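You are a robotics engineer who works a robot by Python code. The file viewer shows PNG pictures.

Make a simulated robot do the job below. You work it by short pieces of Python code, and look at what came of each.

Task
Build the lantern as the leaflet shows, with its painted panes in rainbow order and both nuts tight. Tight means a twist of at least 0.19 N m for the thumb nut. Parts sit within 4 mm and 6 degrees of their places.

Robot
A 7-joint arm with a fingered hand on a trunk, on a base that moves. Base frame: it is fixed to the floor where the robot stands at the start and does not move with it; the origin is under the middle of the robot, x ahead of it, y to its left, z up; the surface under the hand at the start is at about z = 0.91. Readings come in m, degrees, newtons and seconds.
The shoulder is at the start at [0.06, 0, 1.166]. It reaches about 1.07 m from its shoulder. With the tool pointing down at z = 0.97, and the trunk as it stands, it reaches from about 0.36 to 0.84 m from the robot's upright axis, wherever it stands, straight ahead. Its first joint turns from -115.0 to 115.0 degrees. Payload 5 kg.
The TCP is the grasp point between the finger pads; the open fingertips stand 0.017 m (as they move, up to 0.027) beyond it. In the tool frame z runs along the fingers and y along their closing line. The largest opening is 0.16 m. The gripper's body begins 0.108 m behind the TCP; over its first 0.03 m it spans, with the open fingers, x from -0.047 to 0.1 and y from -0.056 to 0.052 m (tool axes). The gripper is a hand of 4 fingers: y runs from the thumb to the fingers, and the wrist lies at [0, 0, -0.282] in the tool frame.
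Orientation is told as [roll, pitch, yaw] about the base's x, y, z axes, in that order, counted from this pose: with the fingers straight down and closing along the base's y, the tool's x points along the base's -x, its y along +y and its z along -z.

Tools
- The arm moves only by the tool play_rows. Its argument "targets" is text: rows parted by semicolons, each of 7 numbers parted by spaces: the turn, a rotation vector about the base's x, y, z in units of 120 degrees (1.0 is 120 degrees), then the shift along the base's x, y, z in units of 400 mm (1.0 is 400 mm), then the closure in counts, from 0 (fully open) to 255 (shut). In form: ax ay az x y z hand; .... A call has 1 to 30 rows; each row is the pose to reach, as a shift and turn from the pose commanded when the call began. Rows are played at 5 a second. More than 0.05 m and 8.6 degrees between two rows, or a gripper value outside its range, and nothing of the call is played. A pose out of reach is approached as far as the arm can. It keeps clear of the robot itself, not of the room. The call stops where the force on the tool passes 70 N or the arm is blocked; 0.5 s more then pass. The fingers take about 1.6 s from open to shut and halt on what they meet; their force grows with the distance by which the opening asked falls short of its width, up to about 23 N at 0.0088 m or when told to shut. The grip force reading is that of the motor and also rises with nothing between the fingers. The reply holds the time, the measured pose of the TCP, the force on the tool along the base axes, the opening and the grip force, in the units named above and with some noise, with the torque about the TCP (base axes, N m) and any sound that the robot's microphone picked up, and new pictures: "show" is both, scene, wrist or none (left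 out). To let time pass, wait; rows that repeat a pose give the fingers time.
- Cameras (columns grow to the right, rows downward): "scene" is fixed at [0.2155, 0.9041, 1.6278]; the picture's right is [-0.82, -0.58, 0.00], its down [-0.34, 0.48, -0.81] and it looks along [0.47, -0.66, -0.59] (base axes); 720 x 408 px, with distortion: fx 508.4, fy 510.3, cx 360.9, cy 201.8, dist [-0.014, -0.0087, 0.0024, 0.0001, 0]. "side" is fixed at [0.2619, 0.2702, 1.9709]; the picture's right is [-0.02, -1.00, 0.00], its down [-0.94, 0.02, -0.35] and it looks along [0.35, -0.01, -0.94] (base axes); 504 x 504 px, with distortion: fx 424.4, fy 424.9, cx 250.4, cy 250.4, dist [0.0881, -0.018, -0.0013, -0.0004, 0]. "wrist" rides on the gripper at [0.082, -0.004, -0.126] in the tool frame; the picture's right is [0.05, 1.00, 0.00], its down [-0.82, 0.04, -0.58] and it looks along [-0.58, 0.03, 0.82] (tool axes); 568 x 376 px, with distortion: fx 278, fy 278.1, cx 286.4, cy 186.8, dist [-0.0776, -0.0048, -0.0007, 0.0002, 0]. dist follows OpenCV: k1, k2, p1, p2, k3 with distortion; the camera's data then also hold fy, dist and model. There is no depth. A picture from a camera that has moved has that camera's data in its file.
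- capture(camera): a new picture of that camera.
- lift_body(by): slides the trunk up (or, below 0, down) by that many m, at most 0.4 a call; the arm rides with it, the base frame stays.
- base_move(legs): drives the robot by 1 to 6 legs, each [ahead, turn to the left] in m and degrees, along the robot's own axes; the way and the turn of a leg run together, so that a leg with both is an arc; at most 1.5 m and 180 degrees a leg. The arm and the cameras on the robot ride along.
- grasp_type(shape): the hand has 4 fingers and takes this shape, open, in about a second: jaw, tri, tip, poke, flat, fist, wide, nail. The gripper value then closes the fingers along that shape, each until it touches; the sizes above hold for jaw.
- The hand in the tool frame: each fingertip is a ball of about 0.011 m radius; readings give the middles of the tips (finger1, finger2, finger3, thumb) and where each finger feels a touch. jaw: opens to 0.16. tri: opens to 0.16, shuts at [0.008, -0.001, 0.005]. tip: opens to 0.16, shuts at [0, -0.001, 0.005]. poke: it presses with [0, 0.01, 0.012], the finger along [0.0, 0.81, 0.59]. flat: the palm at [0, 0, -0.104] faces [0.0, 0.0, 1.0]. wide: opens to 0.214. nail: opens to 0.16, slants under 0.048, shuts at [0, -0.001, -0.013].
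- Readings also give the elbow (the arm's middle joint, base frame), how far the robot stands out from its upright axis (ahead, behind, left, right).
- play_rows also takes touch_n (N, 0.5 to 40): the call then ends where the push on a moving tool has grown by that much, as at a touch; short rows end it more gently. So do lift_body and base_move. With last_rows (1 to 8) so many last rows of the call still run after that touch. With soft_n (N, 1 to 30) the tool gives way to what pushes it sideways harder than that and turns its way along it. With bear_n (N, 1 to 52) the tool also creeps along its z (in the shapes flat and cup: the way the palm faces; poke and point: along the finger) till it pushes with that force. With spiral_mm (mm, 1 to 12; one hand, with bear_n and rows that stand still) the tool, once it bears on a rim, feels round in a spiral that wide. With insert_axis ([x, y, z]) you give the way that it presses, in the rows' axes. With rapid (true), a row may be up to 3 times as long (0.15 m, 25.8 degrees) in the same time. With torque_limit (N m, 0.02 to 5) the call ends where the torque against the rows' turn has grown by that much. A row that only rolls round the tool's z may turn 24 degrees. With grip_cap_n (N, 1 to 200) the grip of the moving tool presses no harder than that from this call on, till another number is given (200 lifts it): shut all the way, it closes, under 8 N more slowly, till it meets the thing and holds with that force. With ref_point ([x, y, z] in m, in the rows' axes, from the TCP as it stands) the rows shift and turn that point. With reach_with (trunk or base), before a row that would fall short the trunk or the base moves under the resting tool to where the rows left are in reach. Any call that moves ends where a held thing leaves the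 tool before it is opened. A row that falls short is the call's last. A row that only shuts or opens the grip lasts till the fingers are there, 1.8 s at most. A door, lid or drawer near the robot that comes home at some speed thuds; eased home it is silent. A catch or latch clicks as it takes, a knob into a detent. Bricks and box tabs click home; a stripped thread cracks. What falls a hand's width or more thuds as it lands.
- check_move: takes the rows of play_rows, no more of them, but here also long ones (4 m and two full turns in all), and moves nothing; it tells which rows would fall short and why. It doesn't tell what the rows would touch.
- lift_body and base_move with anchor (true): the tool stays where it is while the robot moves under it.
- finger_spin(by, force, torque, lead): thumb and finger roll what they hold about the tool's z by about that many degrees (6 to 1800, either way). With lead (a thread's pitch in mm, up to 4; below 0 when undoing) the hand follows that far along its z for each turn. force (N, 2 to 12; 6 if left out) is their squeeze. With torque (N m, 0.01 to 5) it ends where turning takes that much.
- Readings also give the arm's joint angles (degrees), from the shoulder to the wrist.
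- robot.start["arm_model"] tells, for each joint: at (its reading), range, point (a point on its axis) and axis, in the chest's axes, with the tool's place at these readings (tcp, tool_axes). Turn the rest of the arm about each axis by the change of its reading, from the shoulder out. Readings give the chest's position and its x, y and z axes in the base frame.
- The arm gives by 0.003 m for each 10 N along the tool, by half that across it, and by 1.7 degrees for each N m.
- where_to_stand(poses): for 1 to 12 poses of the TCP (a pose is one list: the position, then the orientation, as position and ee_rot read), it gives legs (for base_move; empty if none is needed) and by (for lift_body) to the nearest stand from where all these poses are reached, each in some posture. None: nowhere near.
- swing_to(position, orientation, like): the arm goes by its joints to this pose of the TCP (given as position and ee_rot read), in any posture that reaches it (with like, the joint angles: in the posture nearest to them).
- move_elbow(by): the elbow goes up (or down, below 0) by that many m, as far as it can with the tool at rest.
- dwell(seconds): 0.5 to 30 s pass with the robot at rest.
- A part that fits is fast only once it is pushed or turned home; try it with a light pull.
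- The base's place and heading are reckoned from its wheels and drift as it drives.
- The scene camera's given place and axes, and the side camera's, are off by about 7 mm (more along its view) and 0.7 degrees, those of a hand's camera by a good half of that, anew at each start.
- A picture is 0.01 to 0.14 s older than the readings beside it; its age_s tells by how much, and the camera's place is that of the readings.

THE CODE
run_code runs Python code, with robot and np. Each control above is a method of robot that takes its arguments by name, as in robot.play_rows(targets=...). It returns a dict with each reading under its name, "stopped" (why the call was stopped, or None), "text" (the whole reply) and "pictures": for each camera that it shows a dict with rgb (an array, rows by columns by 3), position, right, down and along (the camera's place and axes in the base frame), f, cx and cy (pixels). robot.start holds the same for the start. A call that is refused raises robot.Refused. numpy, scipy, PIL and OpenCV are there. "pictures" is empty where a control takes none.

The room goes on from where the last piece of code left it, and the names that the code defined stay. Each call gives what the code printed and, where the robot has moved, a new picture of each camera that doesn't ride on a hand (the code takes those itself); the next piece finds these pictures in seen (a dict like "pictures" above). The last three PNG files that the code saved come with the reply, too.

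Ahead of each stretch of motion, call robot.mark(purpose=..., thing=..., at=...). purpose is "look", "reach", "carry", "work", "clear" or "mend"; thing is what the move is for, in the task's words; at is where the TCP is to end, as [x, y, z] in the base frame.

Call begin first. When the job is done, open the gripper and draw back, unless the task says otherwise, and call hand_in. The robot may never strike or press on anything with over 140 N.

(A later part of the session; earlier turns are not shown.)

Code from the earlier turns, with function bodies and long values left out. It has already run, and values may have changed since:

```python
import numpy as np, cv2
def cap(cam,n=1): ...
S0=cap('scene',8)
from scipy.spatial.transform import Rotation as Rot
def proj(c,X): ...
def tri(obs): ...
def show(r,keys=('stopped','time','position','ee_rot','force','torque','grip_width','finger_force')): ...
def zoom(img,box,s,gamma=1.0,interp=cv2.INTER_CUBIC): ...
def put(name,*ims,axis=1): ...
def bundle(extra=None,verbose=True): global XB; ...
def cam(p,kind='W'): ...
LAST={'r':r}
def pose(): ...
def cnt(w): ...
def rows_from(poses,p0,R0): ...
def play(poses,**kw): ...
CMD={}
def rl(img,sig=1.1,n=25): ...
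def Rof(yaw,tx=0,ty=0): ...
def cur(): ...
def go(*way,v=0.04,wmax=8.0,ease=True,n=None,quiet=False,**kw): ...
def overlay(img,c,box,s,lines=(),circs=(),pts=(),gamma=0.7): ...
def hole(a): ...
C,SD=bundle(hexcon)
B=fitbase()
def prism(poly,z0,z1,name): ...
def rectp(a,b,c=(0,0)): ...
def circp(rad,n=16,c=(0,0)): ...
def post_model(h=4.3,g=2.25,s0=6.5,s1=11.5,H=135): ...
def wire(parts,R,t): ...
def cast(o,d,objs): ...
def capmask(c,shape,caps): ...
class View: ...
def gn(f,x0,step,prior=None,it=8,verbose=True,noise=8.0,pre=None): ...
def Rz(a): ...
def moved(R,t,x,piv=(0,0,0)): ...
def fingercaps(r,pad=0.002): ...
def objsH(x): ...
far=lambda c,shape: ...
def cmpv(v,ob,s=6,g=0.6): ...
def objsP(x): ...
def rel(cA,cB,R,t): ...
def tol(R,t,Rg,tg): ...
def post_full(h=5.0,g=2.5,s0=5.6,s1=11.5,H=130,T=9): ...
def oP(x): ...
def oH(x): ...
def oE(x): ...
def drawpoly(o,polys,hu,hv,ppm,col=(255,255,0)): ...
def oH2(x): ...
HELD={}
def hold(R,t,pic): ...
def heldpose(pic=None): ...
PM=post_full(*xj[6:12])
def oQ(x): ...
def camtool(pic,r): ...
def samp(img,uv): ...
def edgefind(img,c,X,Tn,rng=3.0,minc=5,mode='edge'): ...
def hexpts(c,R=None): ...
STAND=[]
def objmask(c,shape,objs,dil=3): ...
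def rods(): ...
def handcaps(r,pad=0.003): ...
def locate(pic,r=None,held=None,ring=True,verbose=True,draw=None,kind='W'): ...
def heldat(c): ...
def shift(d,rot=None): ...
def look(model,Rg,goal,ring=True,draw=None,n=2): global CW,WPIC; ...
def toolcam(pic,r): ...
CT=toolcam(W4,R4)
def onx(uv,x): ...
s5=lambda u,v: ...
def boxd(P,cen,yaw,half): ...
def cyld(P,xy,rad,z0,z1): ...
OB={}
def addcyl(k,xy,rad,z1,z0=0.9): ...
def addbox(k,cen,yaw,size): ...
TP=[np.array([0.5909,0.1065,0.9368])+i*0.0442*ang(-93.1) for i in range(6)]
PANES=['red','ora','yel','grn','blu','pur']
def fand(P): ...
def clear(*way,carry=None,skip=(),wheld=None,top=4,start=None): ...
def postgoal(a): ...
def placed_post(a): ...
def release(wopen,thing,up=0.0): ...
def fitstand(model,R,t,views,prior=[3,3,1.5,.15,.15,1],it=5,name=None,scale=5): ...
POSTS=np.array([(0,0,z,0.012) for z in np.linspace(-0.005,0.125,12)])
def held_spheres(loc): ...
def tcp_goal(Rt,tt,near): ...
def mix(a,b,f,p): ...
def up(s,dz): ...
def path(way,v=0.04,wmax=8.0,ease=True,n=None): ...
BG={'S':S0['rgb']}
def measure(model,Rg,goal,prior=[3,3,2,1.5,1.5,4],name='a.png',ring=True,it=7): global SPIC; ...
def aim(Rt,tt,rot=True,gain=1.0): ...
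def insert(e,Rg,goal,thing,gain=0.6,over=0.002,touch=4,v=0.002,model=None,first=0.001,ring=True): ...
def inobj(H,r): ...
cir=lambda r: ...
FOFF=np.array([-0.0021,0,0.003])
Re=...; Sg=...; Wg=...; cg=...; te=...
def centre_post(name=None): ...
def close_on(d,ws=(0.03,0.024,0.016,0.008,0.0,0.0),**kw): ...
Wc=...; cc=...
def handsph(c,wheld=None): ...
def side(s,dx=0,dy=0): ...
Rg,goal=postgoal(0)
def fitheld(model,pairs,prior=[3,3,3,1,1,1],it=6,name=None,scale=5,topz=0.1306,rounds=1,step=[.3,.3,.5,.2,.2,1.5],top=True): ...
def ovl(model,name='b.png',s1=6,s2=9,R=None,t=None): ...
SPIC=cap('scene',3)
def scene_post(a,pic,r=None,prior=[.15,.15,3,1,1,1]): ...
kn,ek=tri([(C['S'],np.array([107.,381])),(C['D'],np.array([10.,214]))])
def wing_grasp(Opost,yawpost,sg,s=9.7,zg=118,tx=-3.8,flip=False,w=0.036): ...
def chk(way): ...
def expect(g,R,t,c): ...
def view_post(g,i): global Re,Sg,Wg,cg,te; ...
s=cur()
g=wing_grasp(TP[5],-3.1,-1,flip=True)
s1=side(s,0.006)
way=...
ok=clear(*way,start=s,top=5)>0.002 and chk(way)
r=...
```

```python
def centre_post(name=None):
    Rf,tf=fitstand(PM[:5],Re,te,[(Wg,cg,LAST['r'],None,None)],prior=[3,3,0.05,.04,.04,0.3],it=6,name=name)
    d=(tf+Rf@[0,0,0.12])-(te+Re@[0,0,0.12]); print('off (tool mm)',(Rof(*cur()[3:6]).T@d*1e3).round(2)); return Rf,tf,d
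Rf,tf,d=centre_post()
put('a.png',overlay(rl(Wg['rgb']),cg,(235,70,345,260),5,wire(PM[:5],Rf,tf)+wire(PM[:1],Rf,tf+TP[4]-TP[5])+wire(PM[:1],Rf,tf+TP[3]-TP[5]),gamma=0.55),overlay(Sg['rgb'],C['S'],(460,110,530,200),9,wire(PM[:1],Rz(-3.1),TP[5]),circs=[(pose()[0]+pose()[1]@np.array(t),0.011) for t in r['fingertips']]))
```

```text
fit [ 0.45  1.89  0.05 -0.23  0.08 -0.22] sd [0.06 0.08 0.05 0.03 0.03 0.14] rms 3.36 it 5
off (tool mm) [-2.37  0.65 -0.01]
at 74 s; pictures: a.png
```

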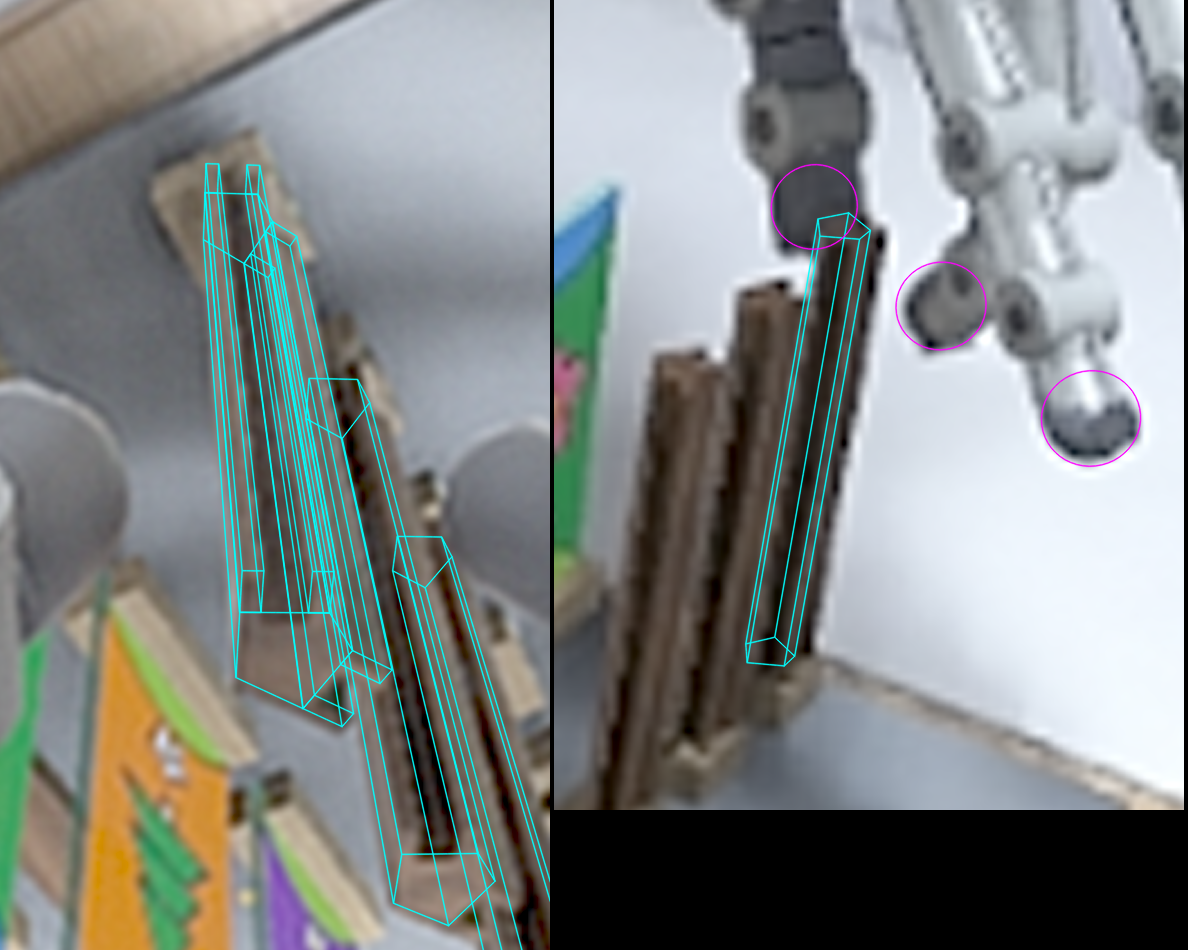

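```python
d=Rof(*cur()[3:6])@[-0.0027,0.0006,0]
def grab_post(d,i):
    global Wc,cc
    r=close_on(d); del OB['tp%d'%i]
    HELD['R'],HELD['t']=cg['R'].T@Re,cg['R'].T@(te-cg['t'])
    Wc=cap('wrist',2); cc=cam(Wc)
    put('b.png',overlay(rl(Wc['rgb']),cc,(235,70,345,220),5,wire(PM[:5],*heldat(cc)),gamma=0.55)); return r
r=grab_post(d,5)
Rg,goal=postgoal(180); s=cur(); g=tcp_goal(Rg,goal,-222); print(g)
way=[up(s,0.06),mix(s,g,0.05,[0.56,-0.11,1.16]),mix(s,g,0.15,[0.56,-0.05,1.23]),mix(s,g,0.7,[0.61,0.35,1.29]),mix(s,g,1,[0.67,0.58,1.24]),up(side(g,0.010,0.004),0.16),up(side(g,0.008),0.11),up(side(g,0.008),0.05),up(side(g,0.003),0.019)]
clear(*way,carry=held_spheres(POSTS),wheld=8,skip=[('held','base'),('held','table')],top=6); chk(way)
```

```text
{'stopped': None, 'time': 76.9, 'position': [0.5708, -0.1221, 1.0618], 'ee_rot': [3.6, -0.2, 56.6], 'force': [0.3, -0.6, 0.4], 'torque': [0.0, 0.01, 0.0], 'grip_width': 0.0107, 'finger_force': 16.1}
[[0.0302, 0.1026, 0.0005], [-0.0004, 0.0114, 0.0053], [-0.0297, 0.1054, 0.0], [0.0, -0.0169, 0.0035]] [None, [0.0, 0.0034, 0.0044], None, [-0.0002, -0.0073, 0.0031]]
[   0.6823    0.6304    1.054  -222.4164   -3.8       0.      255.    ]
clear: held-rod0 -11mm @0.70 [-12.0, -10.0, 130.0]; held-tp4 -8mm @0.12 [-12.0, -10.0, 130.0]; held-rod180 4mm @1.00 [-12.0, -10.0, 130.0]; hand-rod180 6mm @1.00 [-2.0, -19.0, 3.0]; held-tp3 12mm @0.16 [-12.0, -10.0, 130.0]; hand-tp4 17mm @0.00 [-2.0, 26.0, -0.0]
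every row is in reach
at 77 s; pictures: scene, side, b.png
```

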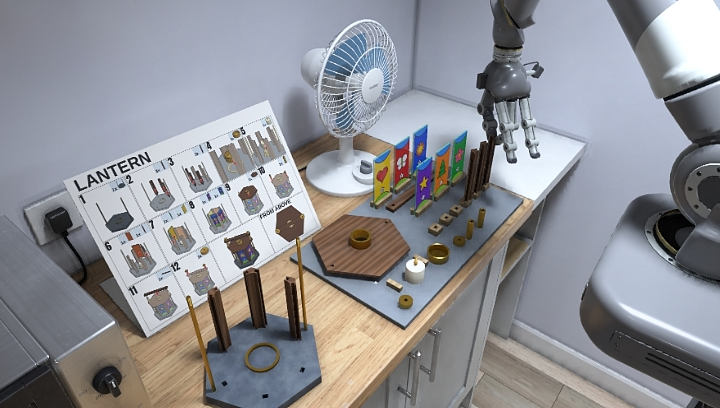

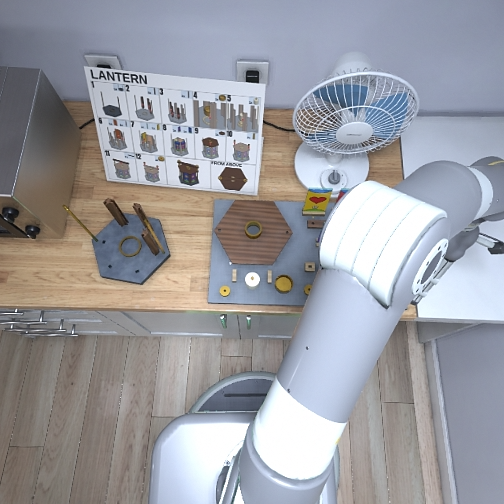

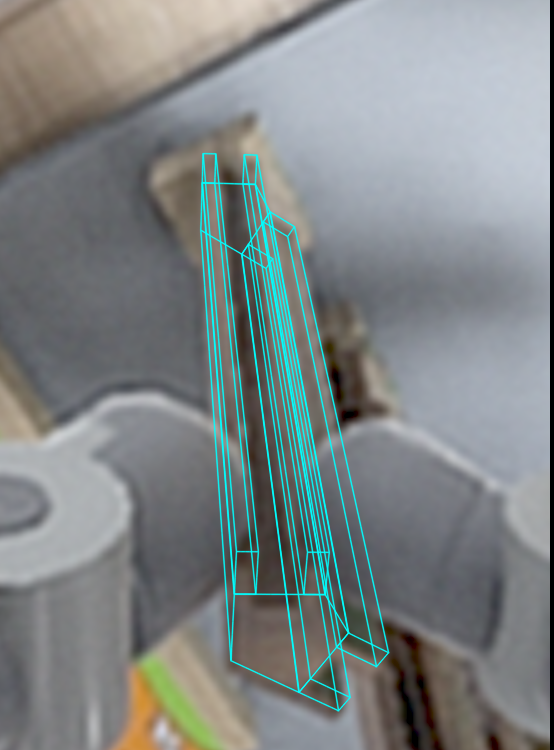

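```python
way=[up(s,0.045),mix(s,g,0.03,[0.535,-0.11,1.15]),mix(s,g,0.15,[0.525,-0.02,1.17]),mix(s,g,0.75,[0.555,0.45,1.18]),mix(s,g,0.95,[0.60,0.575,1.18]),mix(s,g,1,[0.67,0.61,1.175]),up(side(g,0.008),0.11),up(side(g,0.008),0.05),up(side(g,0.003),0.019)]
if clear(*way,carry=held_spheres(POSTS),wheld=8,skip=[('held','base'),('held','table')],top=6)>0.003 and chk(way):
    robot.mark(purpose='carry',thing='fourth post',at=list(map(float,g[:3])))
    r=go(*way,ease='soft',v=0.047); print(r['touch'])
    e=measure(PM,Rg,goal,prior=[3,3,2,1.5,1.5,4],name=None); ovl(PM)
```

```text
clear: held-rod180 4mm @0.99 [-12.0, -10.0, 130.0]; hand-rod180 6mm @0.99 [-2.0, -19.0, 3.0]; held-tp4 14mm @0.07 [-12.0, -5.0, 59.0]; hand-tp4 17mm @0.00 [-2.0, 26.0, -0.0]; hand-post0 19mm @0.99 [28.0, 97.0, 7.0]; held-tp3 27mm @0.15 [-12.0, -10.0, 130.0]
every row is in reach
{'stopped': None, 'time': 82.9, 'position': [0.682, 0.6269, 1.0748], 'ee_rot': [3.8, -0.3, 137.2], 'force': [1.0, -0.4, 0.7], 'torque': [0.0, 0.02, -0.01], 'grip_width': 0.0104, 'finger_force': 15.8}
[None, [-0.0005, 0.0028, 0.004], None, [-0.0002, -0.0073, 0.0036]]
locate: n 59 holes [240, 300] med err 0.19 d [ 0.  -4.  -1.1] [-0.06  0.21  0.05]
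offset [-3.92 -3.43 19.73  0.42  0.04 -0.12]
fit [ 0.66  0.82 -0.94 -0.9   0.69  0.4 ] sd [0.02 0.05 0.08 0.05 0.02 0.12] rms 3.27 it 6
measured [-4.04 -3.63 18.8  -0.48  0.72  0.29]
at 83 s; pictures: scene, side, b.png
```

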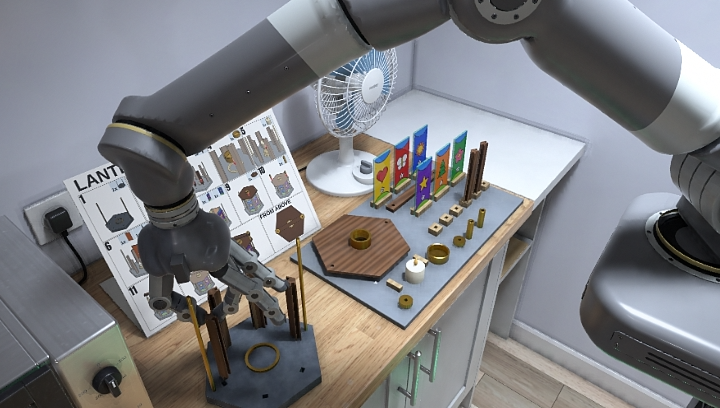

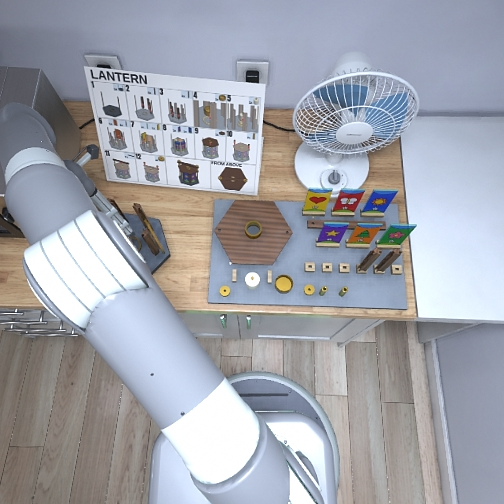

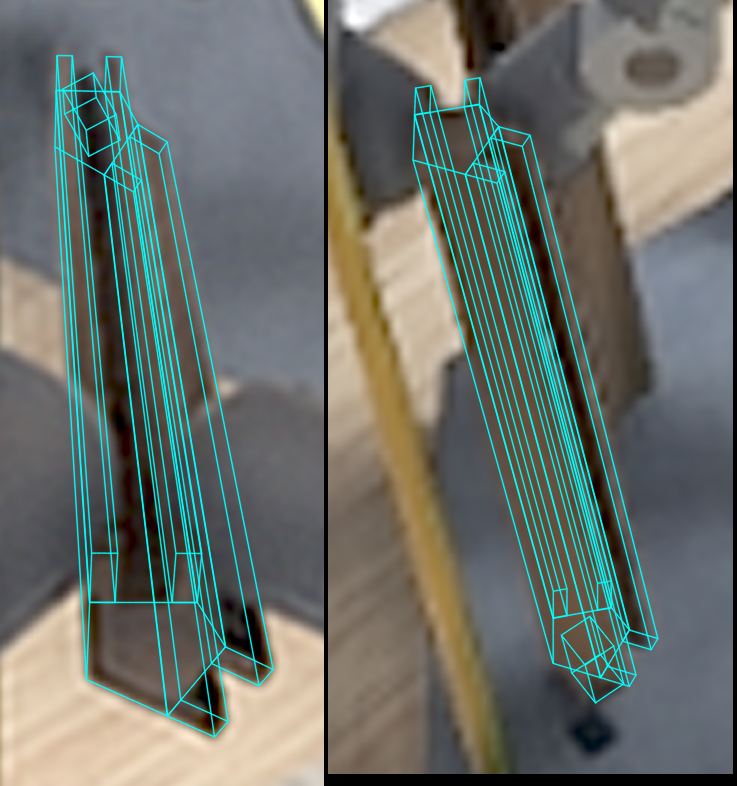

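```python
def align_insert(Rg,goal,thing,tolr=0.9,tries=2):
    global e
    for i in range(tries):
        r=go(aim(Rg,goal+[0,0,0.015],gain=1 if i==0 else 0.7),n=3,ease=False,quiet=True)
        e=measure(PM,Rg,goal,prior=[1,1,1,.5,.5,2],name=None)
        if np.abs(e[:2]).max()<tolr and abs(e[5])<2: return insert(e,Rg,goal,thing,over=0.003,touch=5)
e2=align_insert(Rg,goal,'fourth post')
```

```text
locate: n 59 holes [240, 300] med err 0.20 d [ 0.1 -3.7 -3.2] [-0.12  0.13  0.05]
offset [-0.92 -0.28 15.52 -0.2   0.42  0.31]
fit [-0.22 -0.1   0.04 -0.06  0.09 -0.56] sd [0.03 0.05 0.07 0.05 0.02 0.11] rms 3.36 it 4
measured [-1.24 -0.45 15.57 -0.26  0.51 -0.25]
locate: n 59 holes [240, 300] med err 0.19 d [-0.4 -3.3 -3.6] [-0.2   0.04  0.01]
offset [ 1.59 -0.15 14.94  0.18 -0.47 -0.4 ]
fit [ 0.28  0.9  -1.79 -0.51  0.3   0.32] sd [0.03 0.05 0.09 0.05 0.03 0.12] rms 3.17 it 6
measured [ 1.54  0.17 13.15 -0.32 -0.17 -0.07]
at 85 s; pictures: scene, side
```

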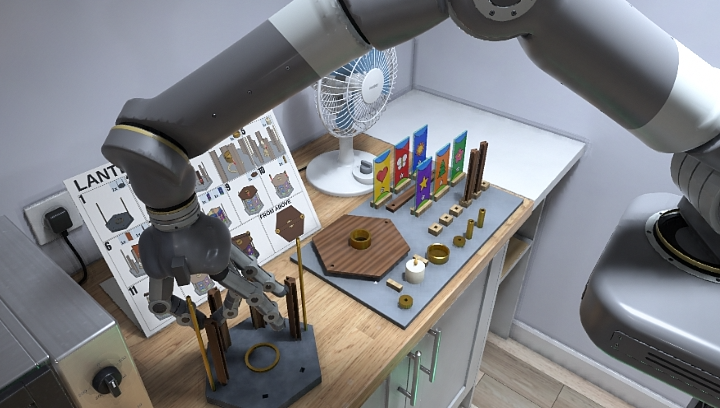

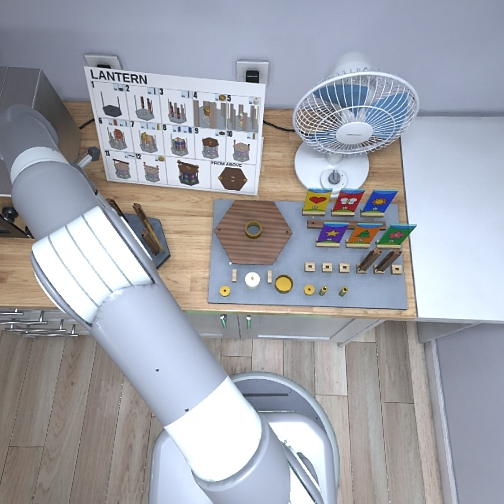

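```python
e2=insert(e,Rg,goal,'fourth post',gain=0.75,over=0.004,touch=4,first=0.0003,v=0.0015)
```

```text
{'stopped': "stopped in row 13: the force on the tool changed by as much as was asked; the commanded pose now lies on the row's line, as far along as the tool got", 'time': 88.1, 'position': [0.6833, 0.6296, 1.055], 'ee_rot': [3.2, -1.5, 137.3], 'force': [0.6, -0.1, 1.4], 'torque': [-0.04, 0.0, 0.0], 'grip_width': 0.0104, 'finger_force': 16.0}
locate: n 55 holes [300] med err 0.27 d [-0.2 -4.2 -1.8] [-0.18  0.26  0.11]
offset [-0.28 -0.15 -1.24 -0.28 -0.03 -0.  ]
at 88 s; pictures: scene, side
```

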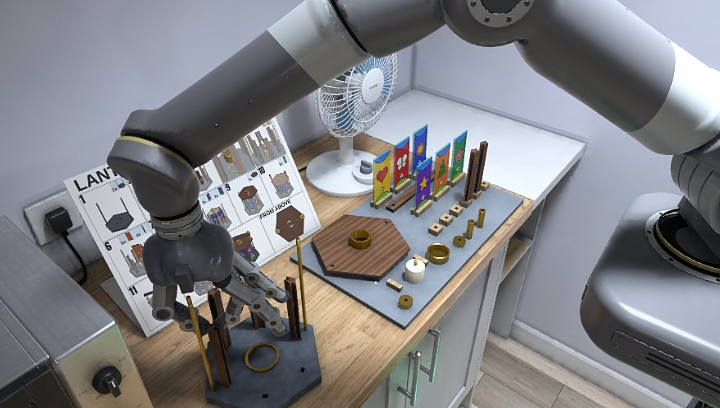

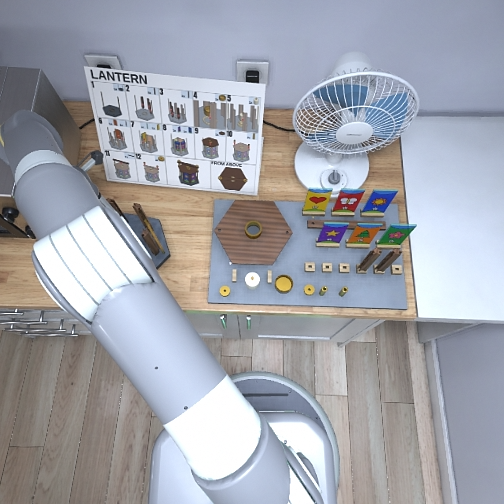

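```python
placed_post(180)
s=cur(); s[6]=cnt(0.028)
g=wing_grasp(TP[3]+[0.0004,0.0006,0],-3.1,1); print(g)
s1=side(s,0.005)
way=[up(side(s,0.002),0.012),up(s1,0.04),up(s1,0.115),mix(s,g,0.1,[0.66,0.56,1.19]),mix(s,g,0.93,[0.585,0.04,1.16]),up(g,0.06),up(g,0.035),g]
ok=clear(*way,start=s,top=5)>0.001 and chk(way)
if ok:
    release(0.028,'fourth post')
    robot.mark(purpose='reach',thing='fifth post',at=list(map(float,g[:3])))
    r=go(*way,ease='soft',v=0.047,wmax=8.4); print(r['joint angles'])
    TP[3]=TP[3]+[0.0004,0.0006,0]; d=view_post(g,3)
```

```text
[  0.5798  -0.0143   1.0619 -63.1     -3.8      0.     198.    ]
clear: hand-post180 3mm @0.00 [-2.0, -27.0, 7.0]; hand-tp3 8mm @0.98 [-2.0, -31.0, 7.0]; hand-rod180 8mm @0.00 [-2.0, -27.0, 7.0]; hand-post0 12mm @0.00 [28.0, 123.0, -11.0]; hand-tp4 21mm @0.99 [-2.0, -35.0, -1.0]
every row is in reach
{'stopped': None, 'time': 95.5, 'position': [0.579, -0.0146, 1.0616], 'ee_rot': [3.9, 0.2, -63.1], 'force': [0.5, -0.5, 0.1], 'torque': [-0.01, 0.0, 0.0], 'grip_width': 0.0358, 'finger_force': 0.0}
[40.6, 30.1, 10.1, 113.0, -13.2, 41.1, -68.4]
fit [ 1.53 -0.44 -0.03 -0.05 -0.07 -0.01] sd [0.06 0.07 0.05 0.03 0.03 0.12] rms 3.23 it 4
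off (tool mm) [-0.99  1.03  0.1 ]
at 96 s; pictures: scene, side, a.png
```

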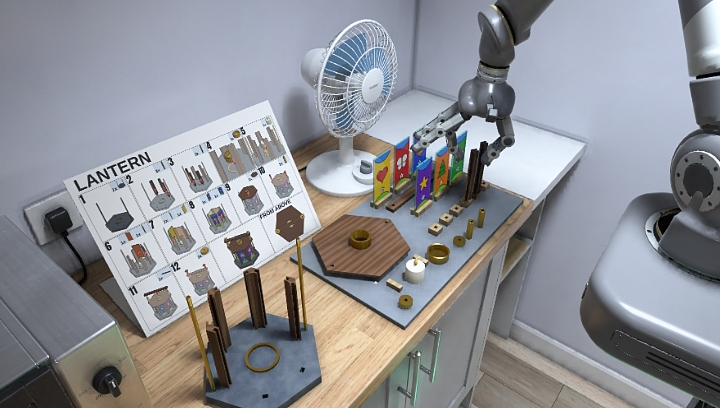

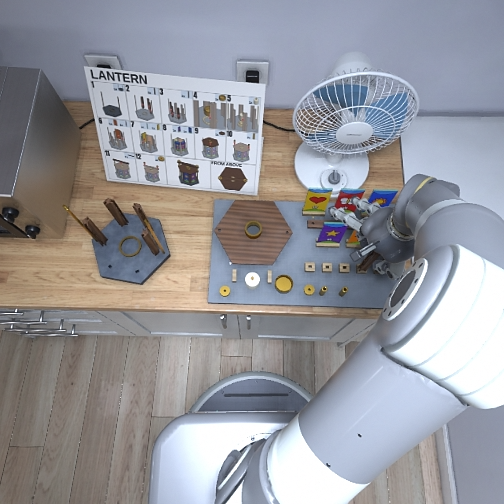

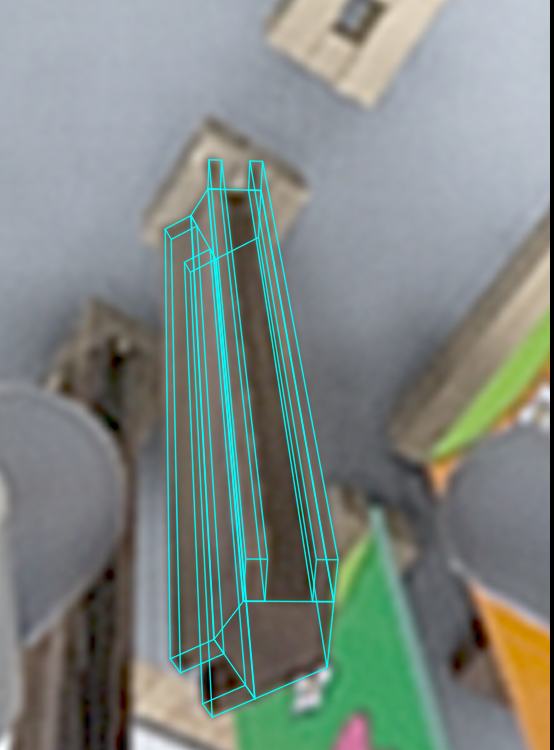

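```python
s=cur(); s2=s.copy(); s2[:2]+=d[:2]; s2[6]=255
clear(s2,start=s2,wheld=8,skip=['tp3'])
s3=s2.copy(); s3[2]+=0.003; s3[4]=-6.5; clear(s3,start=s3,wheld=8,skip=['tp3'])
for k in PANES: print(k,XB[k+'L'],XB[k+'R'])
```

```text
clear: hand-pur -1mm @0.00 [28.0, 97.0, 7.0]; hand-ora 16mm @0.00 [-32.0, 97.0, 7.0]; hand-tp4 18mm @0.00 [-2.0, -27.0, -9.0]; hand-red 50mm @0.00 [-32.0, 97.0, 7.0]
clear: hand-pur 7mm @0.00 [28.0, 97.0, 7.0]; hand-tp4 18mm @0.00 [-2.0, -27.0, -9.0]; hand-ora 20mm @0.00 [-32.0, 97.0, 7.0]; hand-red 52mm @0.00 [-32.0, 97.0, 7.0]
red [0.7466 0.0349 1.051 ] [ 0.7435 -0.022   1.051 ]
ora [0.6554 0.0066 1.051 ] [ 0.6522 -0.0525  1.0509]
yel [0.7521 0.113  1.051 ] [0.7492 0.0551 1.0511]
grn [ 0.6505 -0.0715  1.0509] [ 0.6474 -0.1291  1.0511]
blu [ 0.7423 -0.0441  1.051 ] [ 0.7388 -0.1004  1.051 ]
pur [0.6607 0.0829 1.051 ] [0.6569 0.0253 1.051 ]
at 96 s; pictures: none, as the robot has not moved
```

```python
def cam_after(c,s0,s1):
    """camera pose after a commanded move from s0 to s1"""
    Rt=c['R']@CT['R'].T; pt=c['t']-Rt@CT['t']; Q=Rof(*s1[3:6])@Rof(*s0[3:6]).T; c=dict(c); c['t']=pt+(s1[:3]-s0[:3])+Q@(c['t']-pt); c['R']=Q@c['R']; return c
def close_at(s3,Rf,tf,ws=(0.032,0.026,0.018,0.008,0.0,0.0),**kw):
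    c=cam_after(cg,cur(),s3); HELD['R'],HELD['t']=c['R'].T@Rf,c['R'].T@(tf-c['t'])
    r=play([(s3[:3],Rof(*s3[3:6]),cnt(x)) for x in ws],**kw); show(r); print(r['fingertips'],r.get('touch')); return r
Rf,tf=Re,te+d
s3[:3]+=Rof(*s[3:6])@[0,0,0.007]*[1,1,0]-Rof(*s3[3:6])@[0,0,0.007]*[1,1,0]
r=close_at(s3,Rf,tf); del OB['tp3']
Wc=cap('wrist',2); cc=cam(Wc); put('a.png',overlay(rl(Wc['rgb']),cc,(235,70,345,220),4,wire(PM[:5],*heldat(cc)),gamma=0.55))
Rg,goal=postgoal(300); s=cur(); g=tcp_goal(Rg,goal,-222); print(g)
way=[up(s,0.05),mix(s,g,0.04,[0.577,0.03,1.15]),mix(s,g,0.2,[0.57,0.14,1.175]),mix(s,g,0.85,[0.56,0.47,1.18]),mix(s,g,1,[0.572,0.54,1.17]),up(g,0.08),up(g,0.04),up(g,0.017)]
if clear(*way,carry=held_spheres(POSTS),wheld=8,skip=[('held','base'),('held','table')],top=5)>0.003 and chk(way) and 0.008<r['grip_width']<0.012:
    robot.mark(purpose='carry',thing='fifth post',at=list(map(float,g[:3])))
    r=go(*way,ease='soft',v=0.047,wmax=8.4); print(r['touch'])
    e=measure(PM,Rg,goal,prior=[3,3,2,1.5,1.5,4],name=None); ovl(PM)
```

```text
{'stopped': None, 'time': 98.6, 'position': [0.5796, -0.015, 1.0651], 'ee_rot': [6.6, 0.0, -63.2], 'force': [0.5, -0.5, -0.1], 'torque': [0.04, 0.04, 0.0], 'grip_width': 0.0094, 'finger_force': 15.6}
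[[0.0302, 0.1084, -0.0023], [-0.0002, 0.011, 0.0039], [-0.0299, 0.1091, -0.0025], [0.0, -0.016, 0.0033]] [None, [0.0004, 0.0044, 0.0041], None, [0.0001, -0.0063, 0.0046]]
[   0.5985    0.5387    1.057  -222.4053   -6.5       0.0052  255.    ]
clear: hand-pur 12mm @0.00 [28.0, 97.0, 7.0]; hand-tp4 19mm @0.00 [-2.0, -24.0, -5.0]; held-tp4 20mm @0.00 [-12.0, -16.0, 132.0]; hand-ora 23mm @0.00 [-32.0, 97.0, 7.0]; hand-rod0 36mm @0.99 [28.0, 52.0, -76.0]
every row is in reach
{'stopped': None, 'time': 104.6, 'position': [0.5977, 0.5388, 1.0738], 'ee_rot': [6.4, 0.2, 138.1], 'force': [0.2, -0.1, -0.4], 'torque': [-0.01, -0.03, 0.01], 'grip_width': 0.0094, 'finger_force': 16.3}
[None, [0.0003, 0.0043, 0.0041], None, [0.0004, -0.0056, 0.0033]]
locate: n 48 holes [240] med err 0.11 d [ 1.9 -4.4 -2.8] [-0.38 -0.03  0.06]
offset [ 0.11  3.62 16.59 -0.15  0.09  0.32]
fit [ 2.76 -0.44 -1.94  1.53 -1.17 -0.31] sd [0.05 0.06 0.1  0.05 0.04 0.13] rms 3.31 it 6
measured [ 4.19  4.94 14.68  1.39 -1.07  0.01]
at 105 s; pictures: scene, side, a.png, b.png
```

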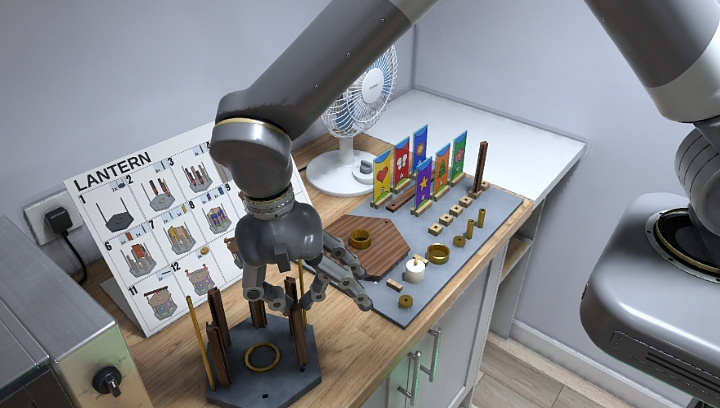

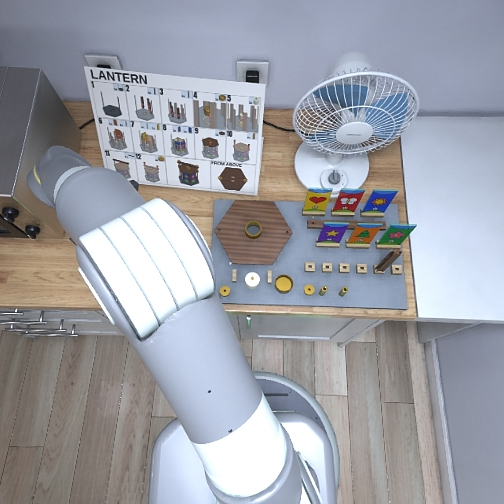

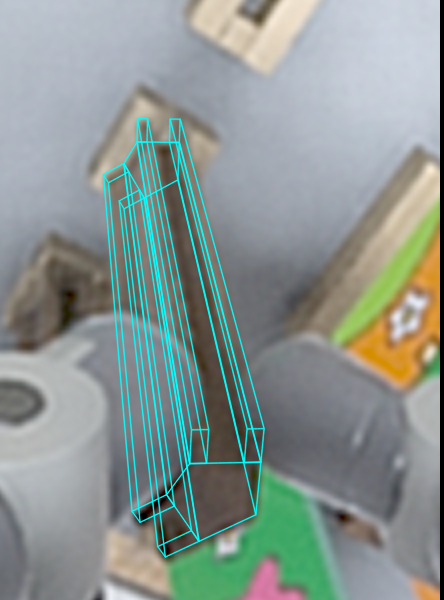

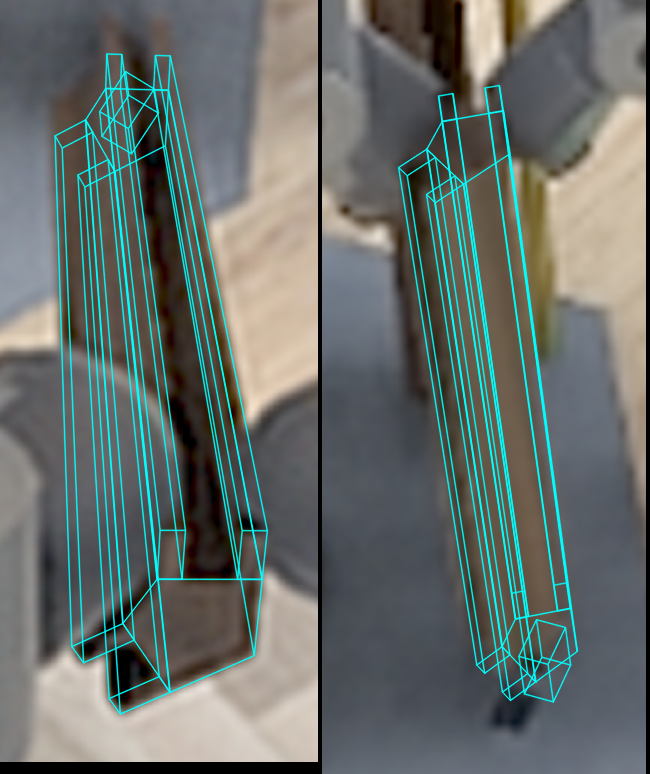

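```python
def swung(H,ax,ay):
    R=CT['R']@H['R']; t=CT['R']@H['t']+CT['t']; piv=np.array([0,-0.002,0.004])+FOFF; Q=Rot.from_rotvec(np.radians([ax,ay,0])).as_matrix()
    return dict(R=CT['R'].T@Q@R,t=CT['R'].T@(piv+Q@(t-piv)-CT['t']))
def scan_swing(model,ays=np.arange(-7,7.1,1.0),axs=(-2,-1,0,1,2)):
    H=dict(HELD); ob=lambda h:[(model,CW['R']@h['R'],CW['R']@h['t']+CW['t'])]; r=LAST['r']
    allo=[ob(swung(H,a,b))[0] for a in(axs[0],0,axs[-1]) for b in(ays[0],0,ays[-1])]
    v=View(WPIC['rgb'],CW,allo,1.15,excl=capmask(CW,WPIC['rgb'].shape,handcaps(r,0.003)),margin=3,cell=12,ss=2)
    v2=View(SPIC['rgb'],C['S'],allo,0.5,bg=BG['S'],excl=capmask(C['S'],SPIC['rgb'].shape,handcaps(r,0.004)),margin=2,ss=2,wt=0.7)
    cs=np.array([[sum(np.log1p((q.res(ob(swung(H,a,b)))/10)**2).sum() for q in(v,v2)) for b in ays] for a in axs]); i,j=np.unravel_index(cs.argmin(),cs.shape)
    print('swing',axs[i],ays[j],(cs.min(0)-cs.min()).round()); HELD.update(swung(H,axs[i],ays[j]))
scan_swing(PM)
fitheld(PM,[(WPIC,CW,r,CW,None),(SPIC,C['S'],r,CW,BG['S'])],prior=[2,2,2,1,1,3],rounds=2)
e=tol(*heldat(CW),Rg,goal); print(e.round(2)); ovl(PM)
```

```text
swing 0 1.0 [1824. 1486. 1150.  966.  706.  407.  175.   49.    0.   48.  157.  319.  538.  677.  894.]
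fit [-0.2   0.24 -0.43  0.63  0.42  0.66] sd [0.06 0.07 0.11 0.06 0.05 0.11] rms 3.18 it 5
fit [ 0.02 -0.09 -0.06 -0.05  0.   -0.03] sd [0.05 0.07 0.11 0.06 0.05 0.11] rms 3.17 it 4
[ 2.47  7.63 14.04  2.82 -0.16  0.76]
at 105 s; pictures: b.png
```

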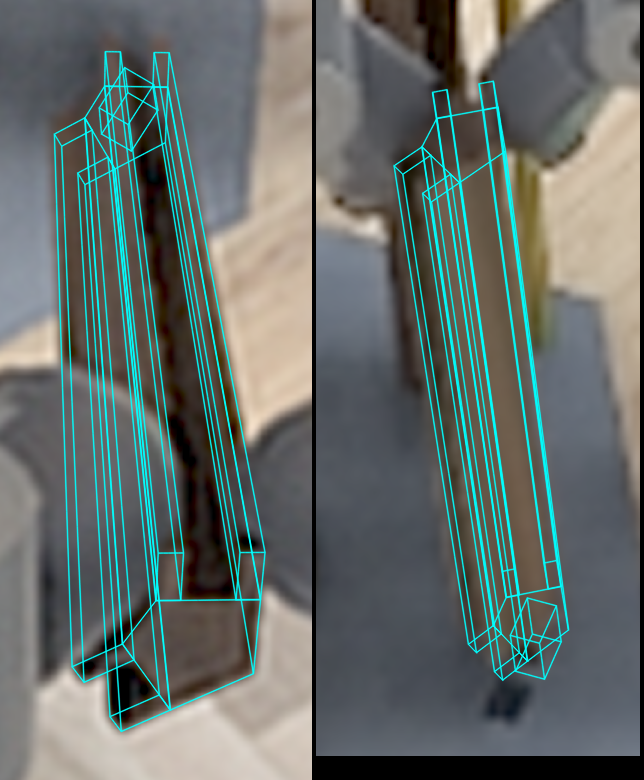

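```python
CHM=np.array([[.2,.2,.2],[1.6,0,-1.6],[.5,-1,.5]]); CHI=np.linalg.inv(CHM)
def vres(s,objs,sig=None,full=False):
    lab,zz,k=cast(s.c['t'],s.d,objs); hit=lab>=0; N=s.h*s.w
    used,li=np.unique(lab[hit],return_inverse=True); k=len(used); idx=s.pix[hit]*k+li
    A=np.bincount(idx,minlength=N*k).reshape(s.h,s.w,k); z=(zz[hit]-0.06)/0.06
    Z=np.bincount(idx,z,minlength=N*k).reshape(s.h,s.w,k)
    A=np.float32(np.concatenate([A,Z],2))/s.ss**2
    A=np.concatenate([cv2.GaussianBlur(A[...,i:i+128],(0,0),sig or s.sig).reshape(s.h,s.w,-1) for i in range(0,2*k,128)],2)[s.m]
    al=A[:,:k].sum(1); out=[]; mod=[]; Y=s.y@CHM.T; Bg=None if s.bg is None else s.bg@CHM.T
    M0=np.c_[al,1-al,A,(1-al)[:,None]*s.B]*s.W[:,None]; G0=M0.T@M0
    for ch in range(3):
        lam=np.r_[1e-6,1e-6,np.full(k,0.05 if ch==0 else 0.5),np.full(k,0.1 if ch==0 else 1.0),np.full(s.B.shape[1],0.03 if ch==0 else 0.3)]; y=Y[:,ch]*s.W
        if Bg is None: M=M0; G=G0
        else: M=np.c_[M0,(1-al)*Bg[:,ch]/30*s.W]; G=M.T@M; lam=np.r_[lam,1e-6]
        e=M@np.linalg.solve(G+np.diag(lam),M.T@y)-y; out.append(e); mod.append(Y[:,ch]+e/s.W)
    if full:
        o=s.img.copy()*0.4; o[s.m]=(np.array(mod).T@CHI.T).clip(0,255); return o
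    return np.concatenate(out)*s.wt
View.res=vres
def chroma(img,k=5):
    g=np.float32(img); v=128+k*(g[...,0]-g[...,2])*100/(g.mean(2)+30); return np.repeat(v.clip(0,255)[...,None],3,2)
def ovl(model,name='b.png',s1=5,s2=8,R=None,t=None,ch=True):
    if R is None: R,t=heldat(CW)
    L=wire(model,R,t); V=np.concatenate(L); ims=[]
    for img,c,s in((WPIC['rgb'],CW,s1),(SPIC['rgb'],C['S'],s2)):
        uv=proj(c,V); box=(*np.maximum(np.floor(uv.min(0)).astype(int)-8,0),*(np.ceil(uv.max(0)).astype(int)+8)); ims.append(overlay(chroma(img) if ch else rl(img) if c['f']<300 else img,c,box,s,L,gamma=1 if ch else 0.6))
    put(name,*ims)
scan_swing(PM,np.arange(-4,4.1,1.0),(-1,0,1))
fitheld(PM,[(WPIC,CW,r,CW,None),(SPIC,C['S'],r,CW,BG['S'])],prior=[2,2,2,1,1,3],rounds=2,name='a.png')
e=tol(*heldat(CW),Rg,goal); print(e.round(2)); ovl(PM)
```

```text
swing 0 1.0 [355. 274. 189. 122.  48.   0.  61. 175. 342.]
fit [-0.51  0.3   1.17 -0.63 -0.2   0.42] sd [0.06 0.09 0.17 0.09 0.06 0.21] rms 2.55 it 4
fit [-0.03 -0.08  0.06 -0.06 -0.03  0.45] sd [0.06 0.09 0.17 0.08 0.06 0.21] rms 2.64 it 4
[ 1.12  8.84 15.12  3.    0.09  1.72]
at 105 s; pictures: a.png, b.png
```

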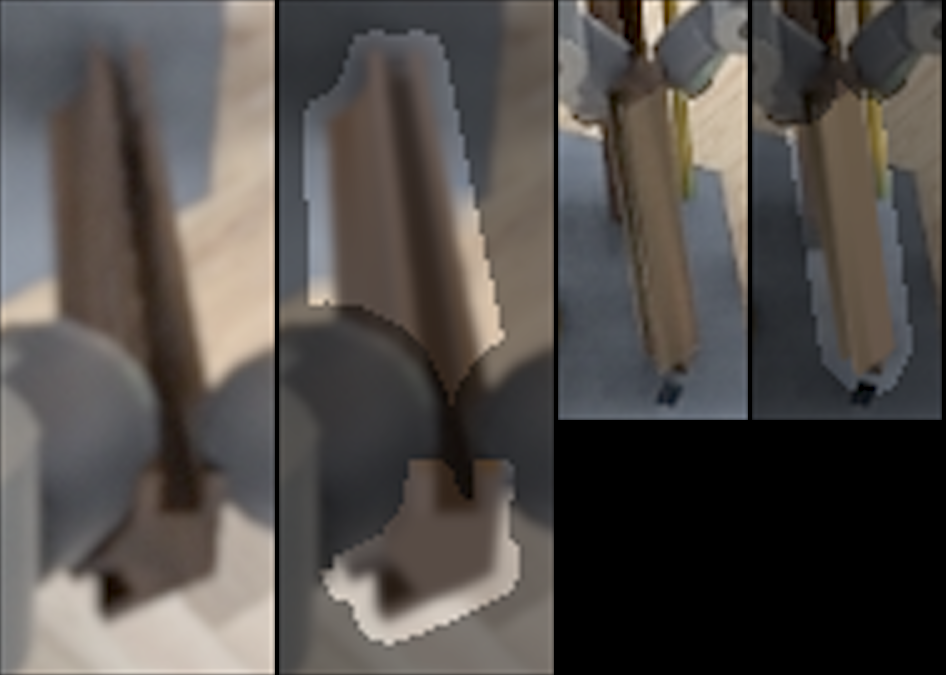

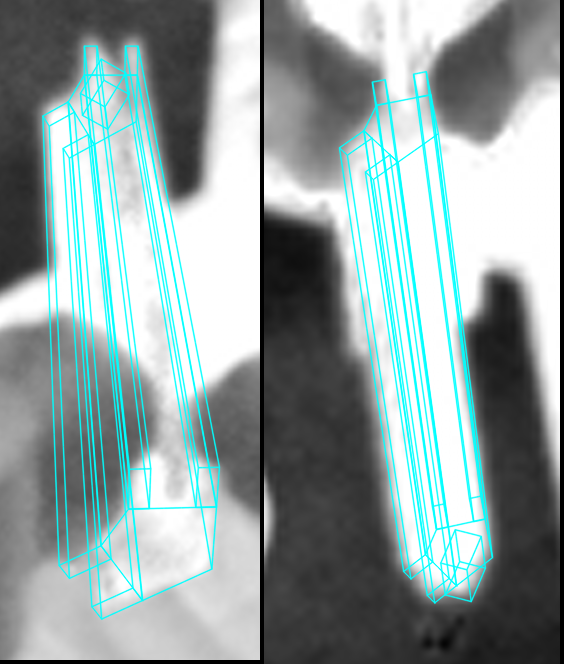

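```python
def align_insert(Rg,goal,thing,tolr=1.7):
    global e
    big=np.abs(e[3:5]).max()>1.0 or abs(e[5])>1.5
    r=go(aim(Rg,goal+[0,0,0.015],rot=big),n=3,ease=False,quiet=True)
    e=measure(PM,Rg,goal,prior=[1,1,1,.5,.5,2],name=None)
    if np.abs(e[:2]).max()<tolr and abs(e[5])<2: return insert(e,Rg,goal,thing,gain=0.75,over=0.004,touch=4,first=0.0005,v=0.0018)
e2=align_insert(Rg,goal,'fifth post')
```

```text
locate: n 49 holes [240] med err 0.13 d [ 2.3 -3.7 -2.6] [-0.25 -0.05  0.07]
offset [ 1.   -0.4  14.33  0.05 -0.35 -0.15]
fit [-0.15  0.23  0.73 -0.19 -0.27 -0.12] sd [0.06 0.08 0.17 0.09 0.06 0.19] rms 2.79 it 4
measured [ 1.15 -0.4  15.06 -0.14 -0.62 -0.27]
{'stopped': "stopped in row 11: the force on the tool changed by as much as was asked; the commanded pose now lies on the row's line, as far along as the tool got", 'time': 108.3, 'position': [0.5972, 0.5406, 1.0591], 'ee_rot': [5.2, -2.7, 136.1], 'force': [0.6, -0.2, 0.9], 'torque': [-0.01, -0.01, 0.03], 'grip_width': 0.0093, 'finger_force': 16.2}
locate: n 44 holes [] med err 0.15 d [ 1.7 -8.2 -2.7] [-0.89 -0.01  0.1 ]
offset [ 0.63 -0.72  0.86 -0.74 -0.95 -0.39]
at 108 s; pictures: scene, side
```

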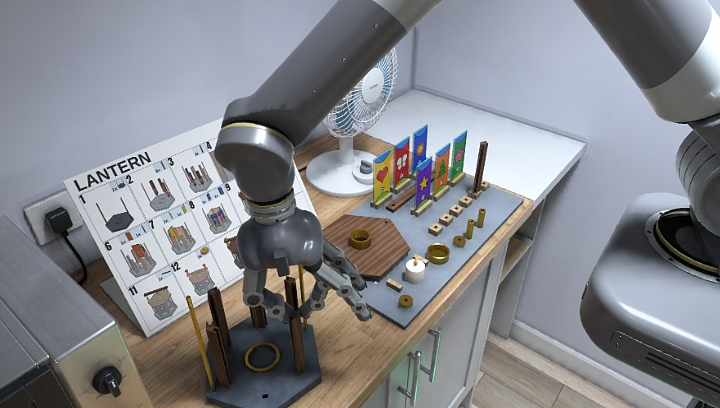

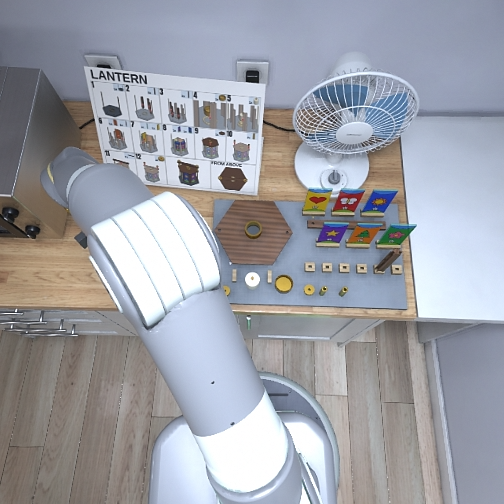

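```python
placed_post(300)
for sg in(1,-1):
    g=wing_grasp(TP[4]+[0.001,0.0,0],-3.1,sg); g[6]=255; print(sg,end=' '); clear(g,start=g,wheld=8,skip=['tp4'],top=2)
s=cur(); s[6]=cnt(0.032)
TP[4]=TP[4]+[0.0008,0.0005,0]
g=wing_grasp(TP[4],-3.1,-1); print(g)
way=[up(s,0.03),mix(s,g,0.03,[0.585,0.53,1.13]),mix(s,g,0.15,[0.56,0.45,1.175]),mix(s,g,0.93,[0.565,-0.02,1.15]),up(g,0.06),up(g,0.035),g]
g2=g.copy(); g2[6]=255
ok=clear(*way,start=s,top=5)>0.001 and chk(way) and clear(g2,start=g2,wheld=8,skip=['tp4'],top=2)>0.003
if ok:
    release(0.032,'fifth post')
    robot.mark(purpose='reach',thing='sixth post',at=list(map(float,g[:3])))
    r=go(*way,ease='soft',v=0.047,wmax=8.4); print(r['joint angles'])
    d=view_post(g,4)
```

```text
1 clear: hand-ora 0mm @0.00 [28.0, 97.0, 7.0]; hand-pur 8mm @0.00 [28.0, 97.0, 7.0]
-1 clear: hand-grn 16mm @0.00 [28.0, 97.0, 7.0]; hand-ora 46mm @0.00 [28.0, 90.0, -9.0]
[   0.5789   -0.0765    1.0619 -123.1      -3.8       0.      198.    ]
clear: hand-post300 6mm @0.00 [-2.0, 27.0, 9.0]; hand-tp4 7mm @0.98 [-2.0, -31.0, 7.0]; hand-grn 27mm @0.99 [-2.0, 44.0, -9.0]; hand-rod0 32mm @0.00 [80.0, -4.0, -123.0]; hand-post0 43mm @0.00 [-2.0, -29.0, 7.0]
every row is in reach
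clear: hand-grn 16mm @0.00 [28.0, 97.0, 7.0]; hand-ora 46mm @0.00 [28.0, 90.0, -9.0]
{'stopped': None, 'time': 114.5, 'position': [0.5808, -0.076, 1.06], 'ee_rot': [3.9, 0.2, -123.1], 'force': [0.3, 0.1, 0.4], 'torque': [-0.03, 0.02, -0.02], 'grip_width': 0.0339, 'finger_force': 0.0}
[44.0, 33.2, 9.8, 107.7, -19.2, 41.8, -8.0]
fit [-3.53  0.44  0.04  0.08  0.04  0.82] sd [0.07 0.09 0.05 0.03 0.03 0.14] rms 3.09 it 5
off (tool mm) [-1.49 -3.1  -0.24]
at 115 s; pictures: scene, side, a.png
```

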